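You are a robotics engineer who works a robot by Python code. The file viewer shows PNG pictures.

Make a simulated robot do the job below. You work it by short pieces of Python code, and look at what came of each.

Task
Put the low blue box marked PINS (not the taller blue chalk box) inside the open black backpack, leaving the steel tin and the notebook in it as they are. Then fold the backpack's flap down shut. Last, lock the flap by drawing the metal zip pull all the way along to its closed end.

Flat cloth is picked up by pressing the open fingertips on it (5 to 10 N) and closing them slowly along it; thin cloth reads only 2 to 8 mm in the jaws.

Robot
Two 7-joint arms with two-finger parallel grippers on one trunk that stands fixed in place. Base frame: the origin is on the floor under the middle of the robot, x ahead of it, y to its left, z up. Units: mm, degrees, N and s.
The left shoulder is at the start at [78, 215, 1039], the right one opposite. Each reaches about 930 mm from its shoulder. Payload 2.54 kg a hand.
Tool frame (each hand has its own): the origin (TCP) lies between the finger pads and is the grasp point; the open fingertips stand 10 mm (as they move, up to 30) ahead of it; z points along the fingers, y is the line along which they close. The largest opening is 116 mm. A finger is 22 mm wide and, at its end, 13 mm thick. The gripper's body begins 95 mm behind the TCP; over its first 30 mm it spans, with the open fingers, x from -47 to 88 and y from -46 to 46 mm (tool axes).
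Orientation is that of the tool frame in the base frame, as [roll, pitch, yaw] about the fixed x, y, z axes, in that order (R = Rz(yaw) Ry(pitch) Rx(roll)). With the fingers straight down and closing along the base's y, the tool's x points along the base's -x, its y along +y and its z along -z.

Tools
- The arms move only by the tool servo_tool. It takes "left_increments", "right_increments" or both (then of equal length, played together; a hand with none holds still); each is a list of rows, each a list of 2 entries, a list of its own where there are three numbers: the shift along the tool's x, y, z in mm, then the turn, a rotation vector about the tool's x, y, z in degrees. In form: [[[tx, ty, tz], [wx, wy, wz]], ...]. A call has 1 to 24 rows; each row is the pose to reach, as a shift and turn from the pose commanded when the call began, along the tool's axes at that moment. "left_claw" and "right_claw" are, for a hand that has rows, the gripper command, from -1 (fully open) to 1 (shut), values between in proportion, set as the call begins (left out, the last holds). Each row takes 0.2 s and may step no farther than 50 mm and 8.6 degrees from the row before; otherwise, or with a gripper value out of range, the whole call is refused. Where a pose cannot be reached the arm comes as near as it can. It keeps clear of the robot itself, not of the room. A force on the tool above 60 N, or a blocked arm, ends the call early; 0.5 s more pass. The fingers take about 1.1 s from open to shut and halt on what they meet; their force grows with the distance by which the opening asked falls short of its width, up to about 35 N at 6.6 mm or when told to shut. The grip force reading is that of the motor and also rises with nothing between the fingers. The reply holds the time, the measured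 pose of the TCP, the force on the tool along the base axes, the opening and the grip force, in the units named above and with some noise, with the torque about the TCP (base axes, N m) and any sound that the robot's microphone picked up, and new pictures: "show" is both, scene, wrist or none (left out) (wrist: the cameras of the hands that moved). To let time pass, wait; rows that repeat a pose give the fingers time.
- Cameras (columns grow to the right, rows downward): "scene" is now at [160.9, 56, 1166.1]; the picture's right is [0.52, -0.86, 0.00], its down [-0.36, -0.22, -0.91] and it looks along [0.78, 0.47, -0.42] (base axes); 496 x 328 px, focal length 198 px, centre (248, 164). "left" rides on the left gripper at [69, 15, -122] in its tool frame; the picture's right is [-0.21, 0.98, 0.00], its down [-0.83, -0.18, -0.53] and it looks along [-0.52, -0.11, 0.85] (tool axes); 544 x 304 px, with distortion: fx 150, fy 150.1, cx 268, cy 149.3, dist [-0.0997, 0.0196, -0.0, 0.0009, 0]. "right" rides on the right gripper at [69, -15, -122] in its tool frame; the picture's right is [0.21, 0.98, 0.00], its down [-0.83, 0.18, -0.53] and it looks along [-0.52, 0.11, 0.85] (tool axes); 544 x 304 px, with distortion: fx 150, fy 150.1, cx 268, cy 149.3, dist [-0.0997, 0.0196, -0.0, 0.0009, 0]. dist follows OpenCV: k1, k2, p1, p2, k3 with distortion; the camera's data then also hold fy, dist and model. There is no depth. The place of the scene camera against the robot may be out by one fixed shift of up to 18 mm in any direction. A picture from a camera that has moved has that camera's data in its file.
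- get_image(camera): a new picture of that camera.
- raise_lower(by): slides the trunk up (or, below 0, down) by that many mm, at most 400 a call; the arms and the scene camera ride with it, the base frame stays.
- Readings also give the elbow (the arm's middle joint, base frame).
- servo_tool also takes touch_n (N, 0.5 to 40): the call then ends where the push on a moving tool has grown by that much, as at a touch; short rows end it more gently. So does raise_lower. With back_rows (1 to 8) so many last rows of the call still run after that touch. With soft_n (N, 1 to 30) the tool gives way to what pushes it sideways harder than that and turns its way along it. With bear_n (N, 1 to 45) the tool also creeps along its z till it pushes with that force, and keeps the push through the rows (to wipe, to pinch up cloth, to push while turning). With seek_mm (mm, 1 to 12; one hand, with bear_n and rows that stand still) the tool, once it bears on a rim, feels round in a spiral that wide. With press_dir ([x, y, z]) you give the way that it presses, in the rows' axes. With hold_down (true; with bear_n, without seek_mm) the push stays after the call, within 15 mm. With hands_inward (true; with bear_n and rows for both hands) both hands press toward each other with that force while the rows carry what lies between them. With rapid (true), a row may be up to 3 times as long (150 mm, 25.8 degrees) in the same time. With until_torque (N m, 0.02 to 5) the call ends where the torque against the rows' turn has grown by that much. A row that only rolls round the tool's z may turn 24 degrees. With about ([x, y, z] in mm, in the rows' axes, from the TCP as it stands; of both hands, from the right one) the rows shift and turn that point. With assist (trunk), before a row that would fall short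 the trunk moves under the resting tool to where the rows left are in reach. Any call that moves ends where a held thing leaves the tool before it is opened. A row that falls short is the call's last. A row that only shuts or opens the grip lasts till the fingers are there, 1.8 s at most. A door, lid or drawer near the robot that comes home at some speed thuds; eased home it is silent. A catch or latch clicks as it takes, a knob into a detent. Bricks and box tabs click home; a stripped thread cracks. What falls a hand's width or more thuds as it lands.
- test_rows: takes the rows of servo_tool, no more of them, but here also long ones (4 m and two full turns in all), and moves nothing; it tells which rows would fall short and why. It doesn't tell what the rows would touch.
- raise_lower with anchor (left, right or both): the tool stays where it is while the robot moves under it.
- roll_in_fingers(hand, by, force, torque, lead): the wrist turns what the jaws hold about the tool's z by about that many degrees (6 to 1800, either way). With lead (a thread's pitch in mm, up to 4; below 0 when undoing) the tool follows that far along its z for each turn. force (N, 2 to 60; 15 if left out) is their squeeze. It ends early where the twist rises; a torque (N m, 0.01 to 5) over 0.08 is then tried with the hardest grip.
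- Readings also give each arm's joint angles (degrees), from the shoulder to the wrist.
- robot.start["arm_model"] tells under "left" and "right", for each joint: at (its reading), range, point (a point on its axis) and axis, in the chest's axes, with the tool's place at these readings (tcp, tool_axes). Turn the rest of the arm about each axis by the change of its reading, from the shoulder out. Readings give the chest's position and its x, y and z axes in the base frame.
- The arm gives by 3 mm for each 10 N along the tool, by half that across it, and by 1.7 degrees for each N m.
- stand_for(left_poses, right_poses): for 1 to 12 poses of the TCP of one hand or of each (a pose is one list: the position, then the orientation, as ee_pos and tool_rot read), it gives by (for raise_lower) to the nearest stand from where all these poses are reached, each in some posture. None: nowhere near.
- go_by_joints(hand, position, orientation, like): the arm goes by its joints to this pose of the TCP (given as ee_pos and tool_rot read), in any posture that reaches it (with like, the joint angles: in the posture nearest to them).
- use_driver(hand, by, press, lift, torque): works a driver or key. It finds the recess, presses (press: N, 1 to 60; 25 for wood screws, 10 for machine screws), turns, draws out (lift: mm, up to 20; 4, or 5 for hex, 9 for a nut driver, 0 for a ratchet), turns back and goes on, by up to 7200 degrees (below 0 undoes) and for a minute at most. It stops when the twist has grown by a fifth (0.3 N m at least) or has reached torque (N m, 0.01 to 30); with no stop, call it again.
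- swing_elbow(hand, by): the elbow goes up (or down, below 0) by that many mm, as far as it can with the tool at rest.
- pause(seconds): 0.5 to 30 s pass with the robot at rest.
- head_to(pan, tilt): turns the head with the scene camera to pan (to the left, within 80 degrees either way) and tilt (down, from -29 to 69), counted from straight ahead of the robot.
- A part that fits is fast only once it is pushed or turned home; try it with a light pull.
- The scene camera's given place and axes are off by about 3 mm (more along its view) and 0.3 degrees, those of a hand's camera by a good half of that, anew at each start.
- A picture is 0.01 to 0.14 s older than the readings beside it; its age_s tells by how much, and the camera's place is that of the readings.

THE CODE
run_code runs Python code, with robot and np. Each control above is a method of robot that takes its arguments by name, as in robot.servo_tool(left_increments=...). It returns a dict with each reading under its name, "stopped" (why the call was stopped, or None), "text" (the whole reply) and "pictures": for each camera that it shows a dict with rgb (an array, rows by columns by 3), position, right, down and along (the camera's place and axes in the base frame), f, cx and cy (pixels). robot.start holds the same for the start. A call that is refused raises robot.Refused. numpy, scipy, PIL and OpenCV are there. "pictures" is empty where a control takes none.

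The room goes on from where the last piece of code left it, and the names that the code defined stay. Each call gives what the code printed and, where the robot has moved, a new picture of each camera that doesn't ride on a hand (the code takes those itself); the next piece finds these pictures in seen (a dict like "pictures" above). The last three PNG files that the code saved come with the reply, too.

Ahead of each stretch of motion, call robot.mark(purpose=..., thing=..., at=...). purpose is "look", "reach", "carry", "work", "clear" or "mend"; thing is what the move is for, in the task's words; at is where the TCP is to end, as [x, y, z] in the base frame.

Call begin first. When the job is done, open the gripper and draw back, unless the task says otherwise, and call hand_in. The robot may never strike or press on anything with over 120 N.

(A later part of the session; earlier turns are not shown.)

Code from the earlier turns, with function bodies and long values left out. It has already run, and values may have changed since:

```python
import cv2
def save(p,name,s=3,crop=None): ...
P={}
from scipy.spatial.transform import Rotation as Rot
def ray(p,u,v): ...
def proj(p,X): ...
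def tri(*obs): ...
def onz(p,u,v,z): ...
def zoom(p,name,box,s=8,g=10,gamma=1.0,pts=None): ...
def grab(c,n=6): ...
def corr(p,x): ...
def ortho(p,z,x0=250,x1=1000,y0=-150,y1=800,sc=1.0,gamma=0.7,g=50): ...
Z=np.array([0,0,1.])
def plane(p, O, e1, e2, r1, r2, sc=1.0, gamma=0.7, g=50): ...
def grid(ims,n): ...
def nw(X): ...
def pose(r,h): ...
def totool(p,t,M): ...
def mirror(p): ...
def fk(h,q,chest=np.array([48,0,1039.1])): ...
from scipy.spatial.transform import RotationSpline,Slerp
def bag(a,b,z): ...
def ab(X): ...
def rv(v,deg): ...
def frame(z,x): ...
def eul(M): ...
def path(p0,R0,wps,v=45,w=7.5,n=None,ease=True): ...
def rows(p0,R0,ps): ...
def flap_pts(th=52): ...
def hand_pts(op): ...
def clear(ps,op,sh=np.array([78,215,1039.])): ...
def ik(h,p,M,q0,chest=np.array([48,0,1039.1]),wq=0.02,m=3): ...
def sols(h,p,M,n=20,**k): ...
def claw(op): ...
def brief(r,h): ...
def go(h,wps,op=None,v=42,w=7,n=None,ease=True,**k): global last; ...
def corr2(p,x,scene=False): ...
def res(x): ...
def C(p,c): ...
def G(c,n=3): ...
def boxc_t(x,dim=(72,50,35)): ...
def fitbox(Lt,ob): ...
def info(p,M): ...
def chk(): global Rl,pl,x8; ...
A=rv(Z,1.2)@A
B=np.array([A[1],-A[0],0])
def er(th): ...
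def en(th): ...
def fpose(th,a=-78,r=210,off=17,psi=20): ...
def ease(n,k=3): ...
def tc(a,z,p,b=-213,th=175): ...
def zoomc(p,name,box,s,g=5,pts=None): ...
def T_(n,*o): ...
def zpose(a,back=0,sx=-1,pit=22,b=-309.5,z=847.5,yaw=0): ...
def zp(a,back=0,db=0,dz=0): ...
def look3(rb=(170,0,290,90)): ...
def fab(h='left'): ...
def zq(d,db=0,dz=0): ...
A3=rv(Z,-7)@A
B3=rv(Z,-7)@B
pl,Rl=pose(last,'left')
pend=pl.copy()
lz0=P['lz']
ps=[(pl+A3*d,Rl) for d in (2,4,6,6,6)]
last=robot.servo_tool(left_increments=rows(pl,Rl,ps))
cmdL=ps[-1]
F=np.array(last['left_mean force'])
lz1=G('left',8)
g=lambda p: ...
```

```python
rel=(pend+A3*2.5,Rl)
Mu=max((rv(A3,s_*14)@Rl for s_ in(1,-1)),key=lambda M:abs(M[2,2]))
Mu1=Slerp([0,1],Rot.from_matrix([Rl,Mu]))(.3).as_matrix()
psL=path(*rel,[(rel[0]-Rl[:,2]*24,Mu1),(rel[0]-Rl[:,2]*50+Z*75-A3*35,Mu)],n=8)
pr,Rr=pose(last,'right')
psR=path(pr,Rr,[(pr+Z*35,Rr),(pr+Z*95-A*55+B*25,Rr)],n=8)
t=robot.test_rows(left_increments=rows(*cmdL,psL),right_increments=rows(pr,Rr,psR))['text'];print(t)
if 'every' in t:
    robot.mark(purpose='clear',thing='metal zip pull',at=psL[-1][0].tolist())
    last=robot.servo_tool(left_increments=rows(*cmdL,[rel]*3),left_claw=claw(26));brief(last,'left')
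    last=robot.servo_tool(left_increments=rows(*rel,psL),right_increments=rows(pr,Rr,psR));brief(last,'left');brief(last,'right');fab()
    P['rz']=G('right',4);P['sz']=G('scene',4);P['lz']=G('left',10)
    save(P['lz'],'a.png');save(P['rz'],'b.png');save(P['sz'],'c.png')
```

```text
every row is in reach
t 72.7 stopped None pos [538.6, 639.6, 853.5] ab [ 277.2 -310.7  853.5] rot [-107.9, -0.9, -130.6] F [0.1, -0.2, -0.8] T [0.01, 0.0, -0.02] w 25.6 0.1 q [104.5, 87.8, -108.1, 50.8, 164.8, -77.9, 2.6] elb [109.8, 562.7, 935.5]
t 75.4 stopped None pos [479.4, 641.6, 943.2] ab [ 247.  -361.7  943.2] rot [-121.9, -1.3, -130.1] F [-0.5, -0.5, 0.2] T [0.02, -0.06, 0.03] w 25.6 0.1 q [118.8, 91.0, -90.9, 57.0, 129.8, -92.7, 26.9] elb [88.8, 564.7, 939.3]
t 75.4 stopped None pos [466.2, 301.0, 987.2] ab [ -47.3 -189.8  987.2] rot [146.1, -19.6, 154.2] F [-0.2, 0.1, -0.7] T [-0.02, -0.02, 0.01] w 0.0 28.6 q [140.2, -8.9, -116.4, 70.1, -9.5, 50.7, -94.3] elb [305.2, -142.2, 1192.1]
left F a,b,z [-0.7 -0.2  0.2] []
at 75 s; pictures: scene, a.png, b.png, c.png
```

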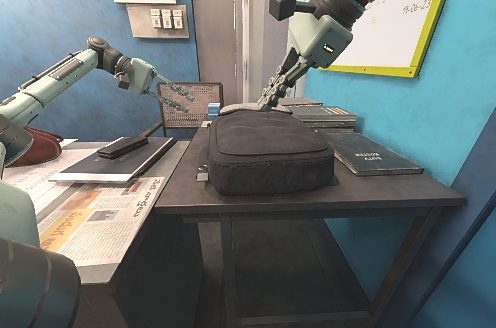

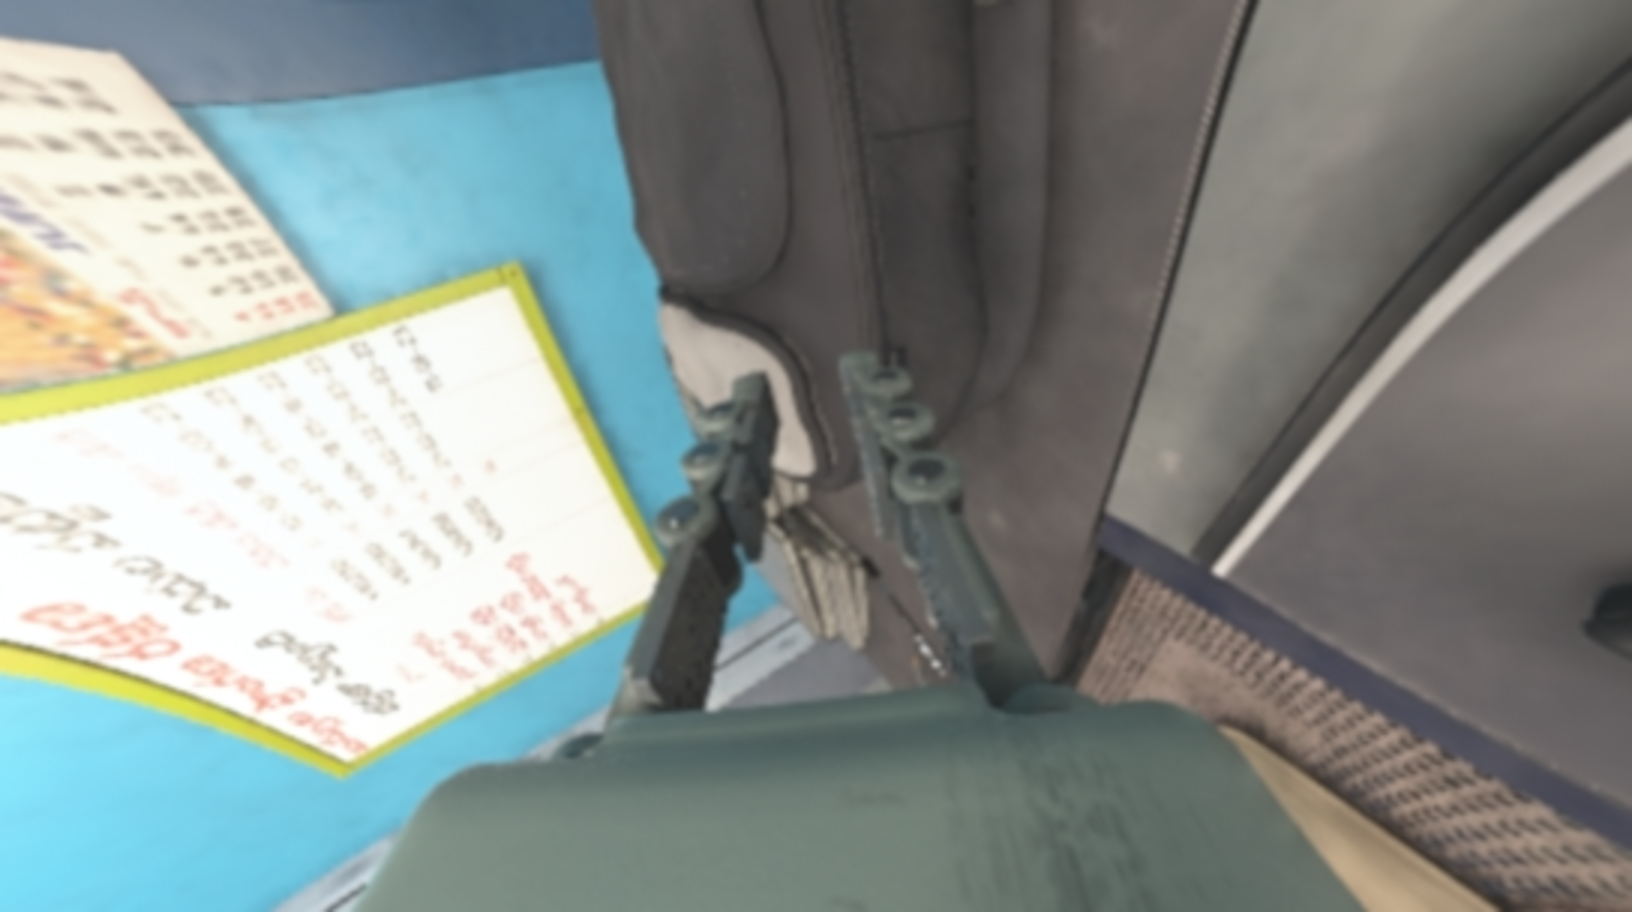

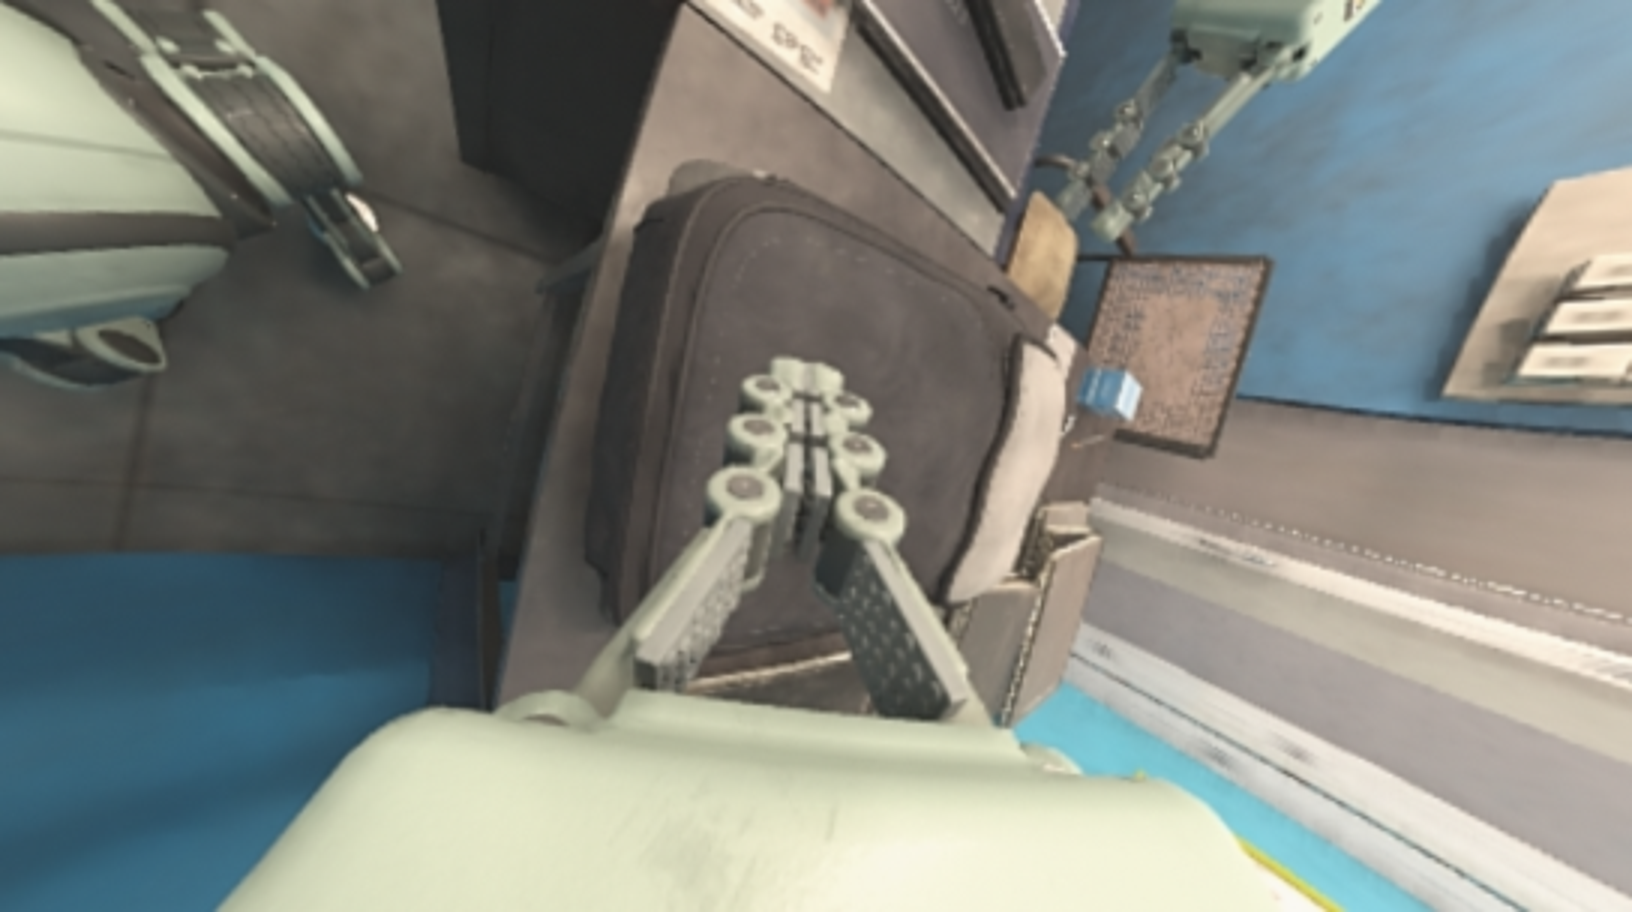

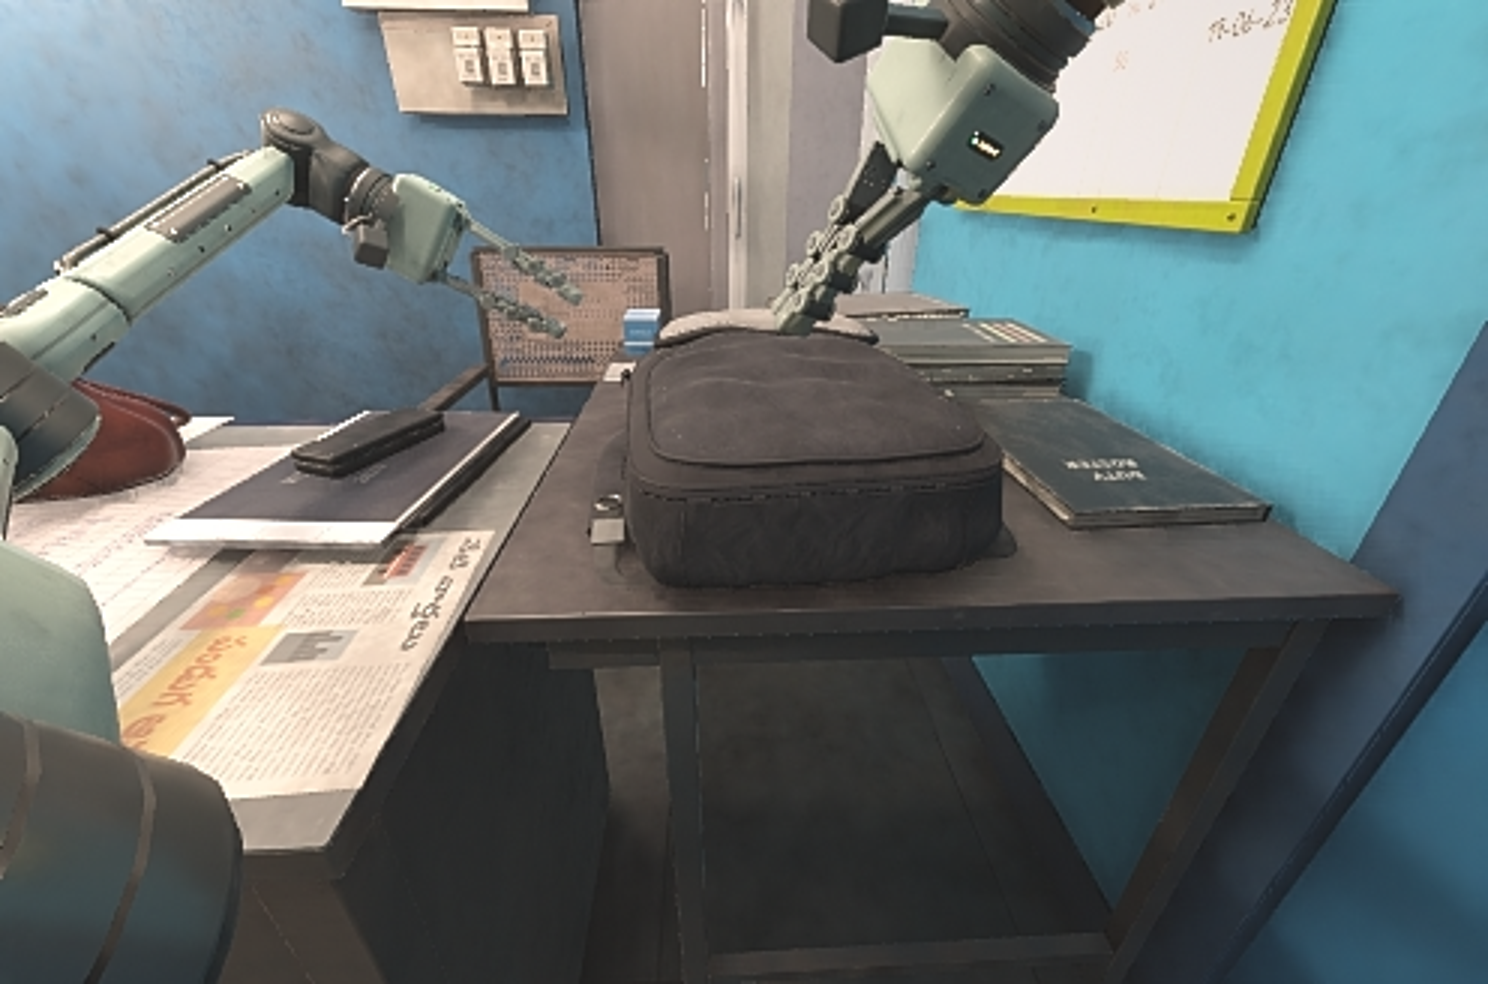

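```python
print('tab rear end',ab(onz(P['lz'],298.5,115.5,848)))
cl,cr=psL[-1],psR[-1]
pL=path(*cl,[(cl[0]+Z*45-B3*25-A3*15,cl[1])],n=6);pR=path(*cr,[(cr[0]+Z*40-A*40+B*15,cr[1])],n=6)
t=robot.test_rows(left_increments=rows(*cl,pL),right_increments=rows(*cr,pR))['text'];print(t)
if 'every' in t:
    robot.mark(purpose='clear',thing='backpack',at=pL[-1][0].tolist())
    last=robot.servo_tool(left_increments=rows(*cl,pL),right_increments=rows(*cr,pR),left_claw=-1,right_claw=-1);brief(last,'left');brief(last,'right')
P['rz']=G('right',4);P['lz']=G('left',10)
zoomc(P['lz'],'a.png',(250,0,380,180),6,g=20);save(P['rz'],'b.png')
```

```text
tab rear end [ 257.6 -291.9  848. ]
every row is in reach
t 77.0 stopped None pos [450.7, 645.3, 987.9] ab [ 234.7 -387.9  987.9] rot [-121.9, -1.4, -130.5] F [-0.3, -0.3, -0.6] T [-0.02, 0.0, 0.01] w 115.9 0.1 q [122.8, 90.1, -84.2, 54.9, 124.4, -100.8, 31.2] elb [93.4, 563.6, 947.0]
t 77.0 stopped None pos [458.2, 259.7, 1030.8] ab [ -86.4 -174.3 1030.8] rot [145.7, -19.5, 154.2] F [0.8, 1.1, 0.1] T [0.01, 0.01, 0.05] w 115.9 0.1 q [143.8, -2.2, -114.8, 74.1, -10.1, 54.1, -93.4] elb [290.1, -184.3, 1211.6]
at 77 s; pictures: scene, a.png, b.png
```

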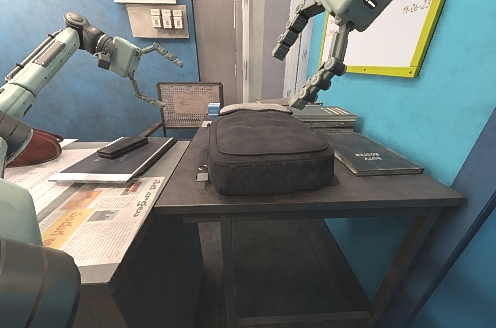

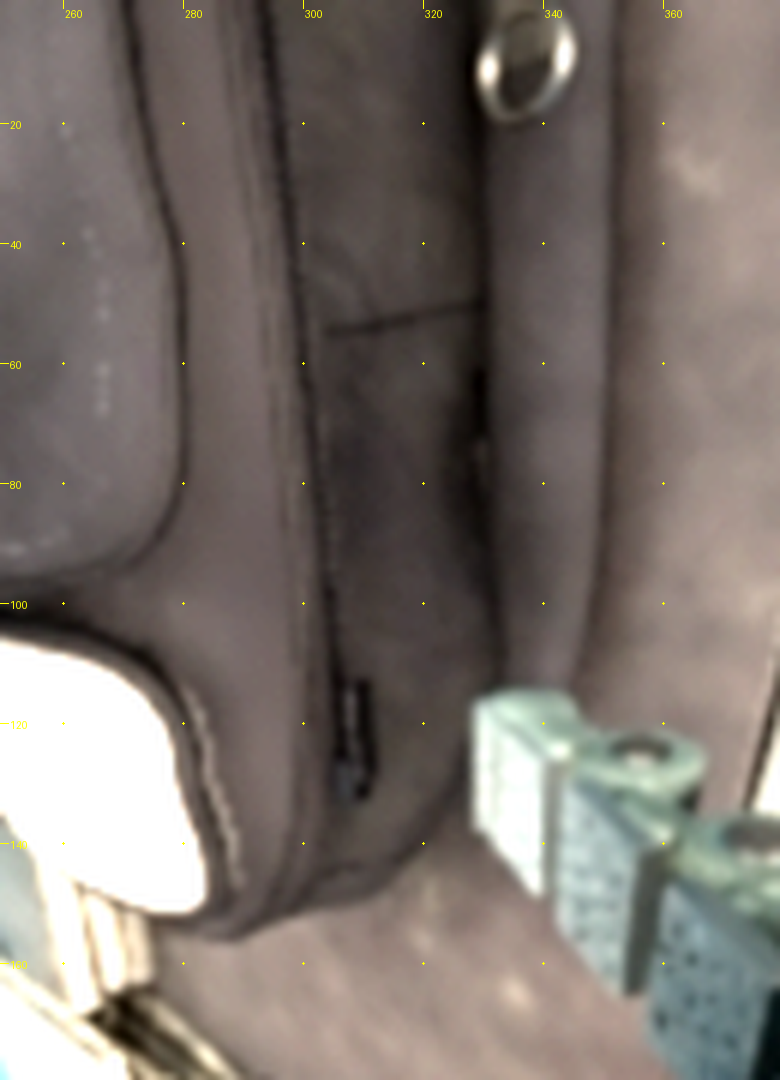

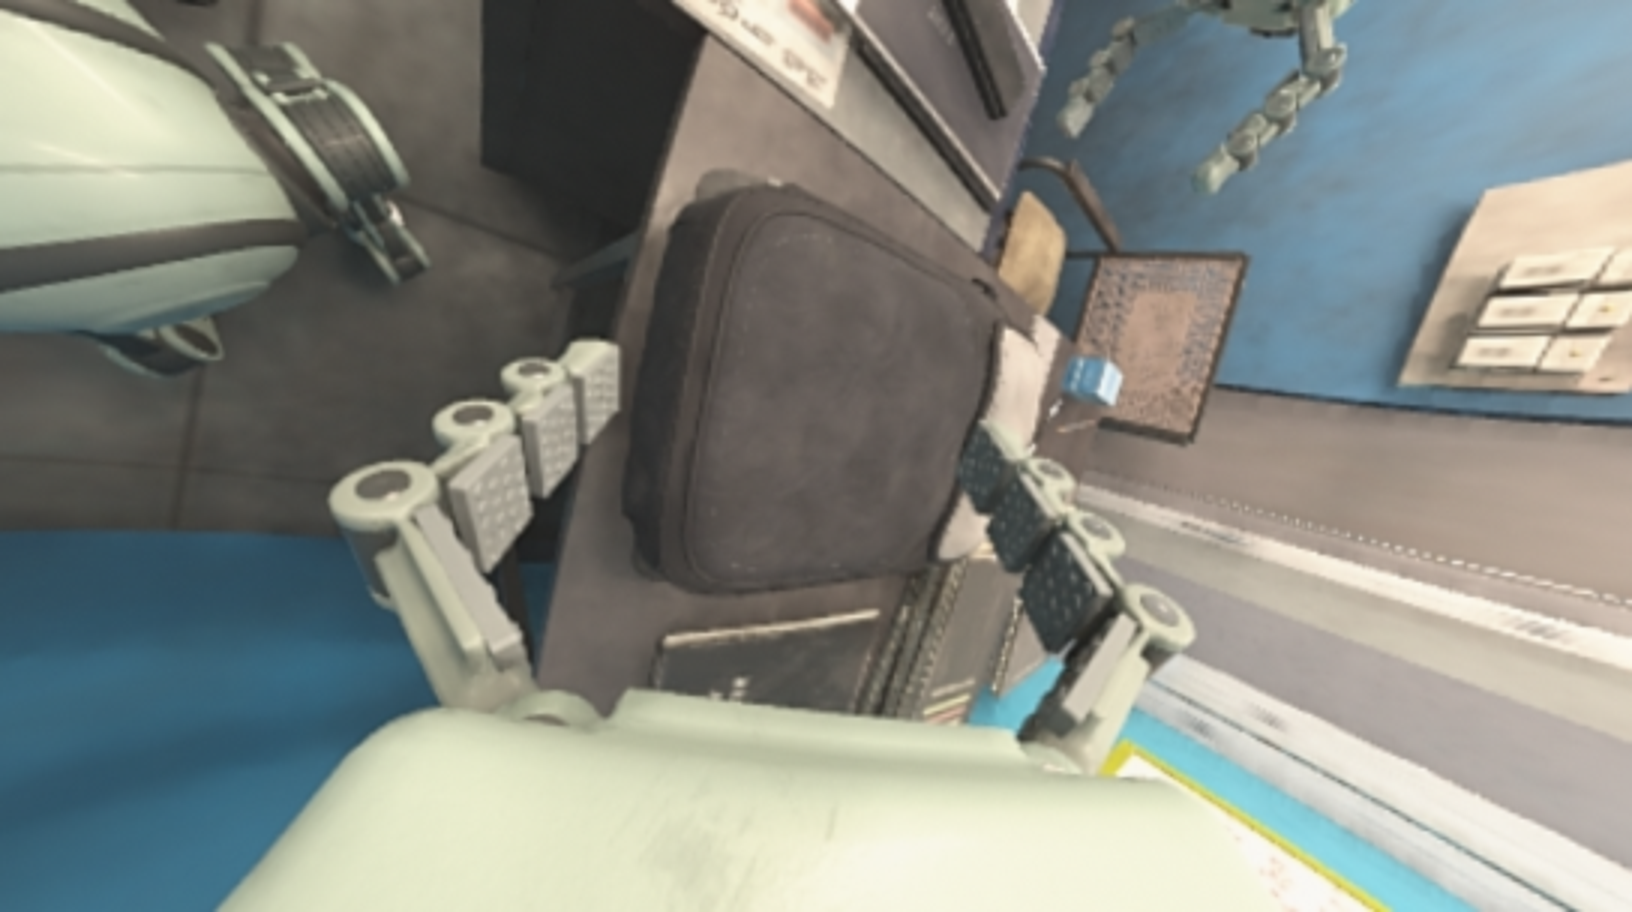

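Request:
hand_in()

```text
Handed in.
```

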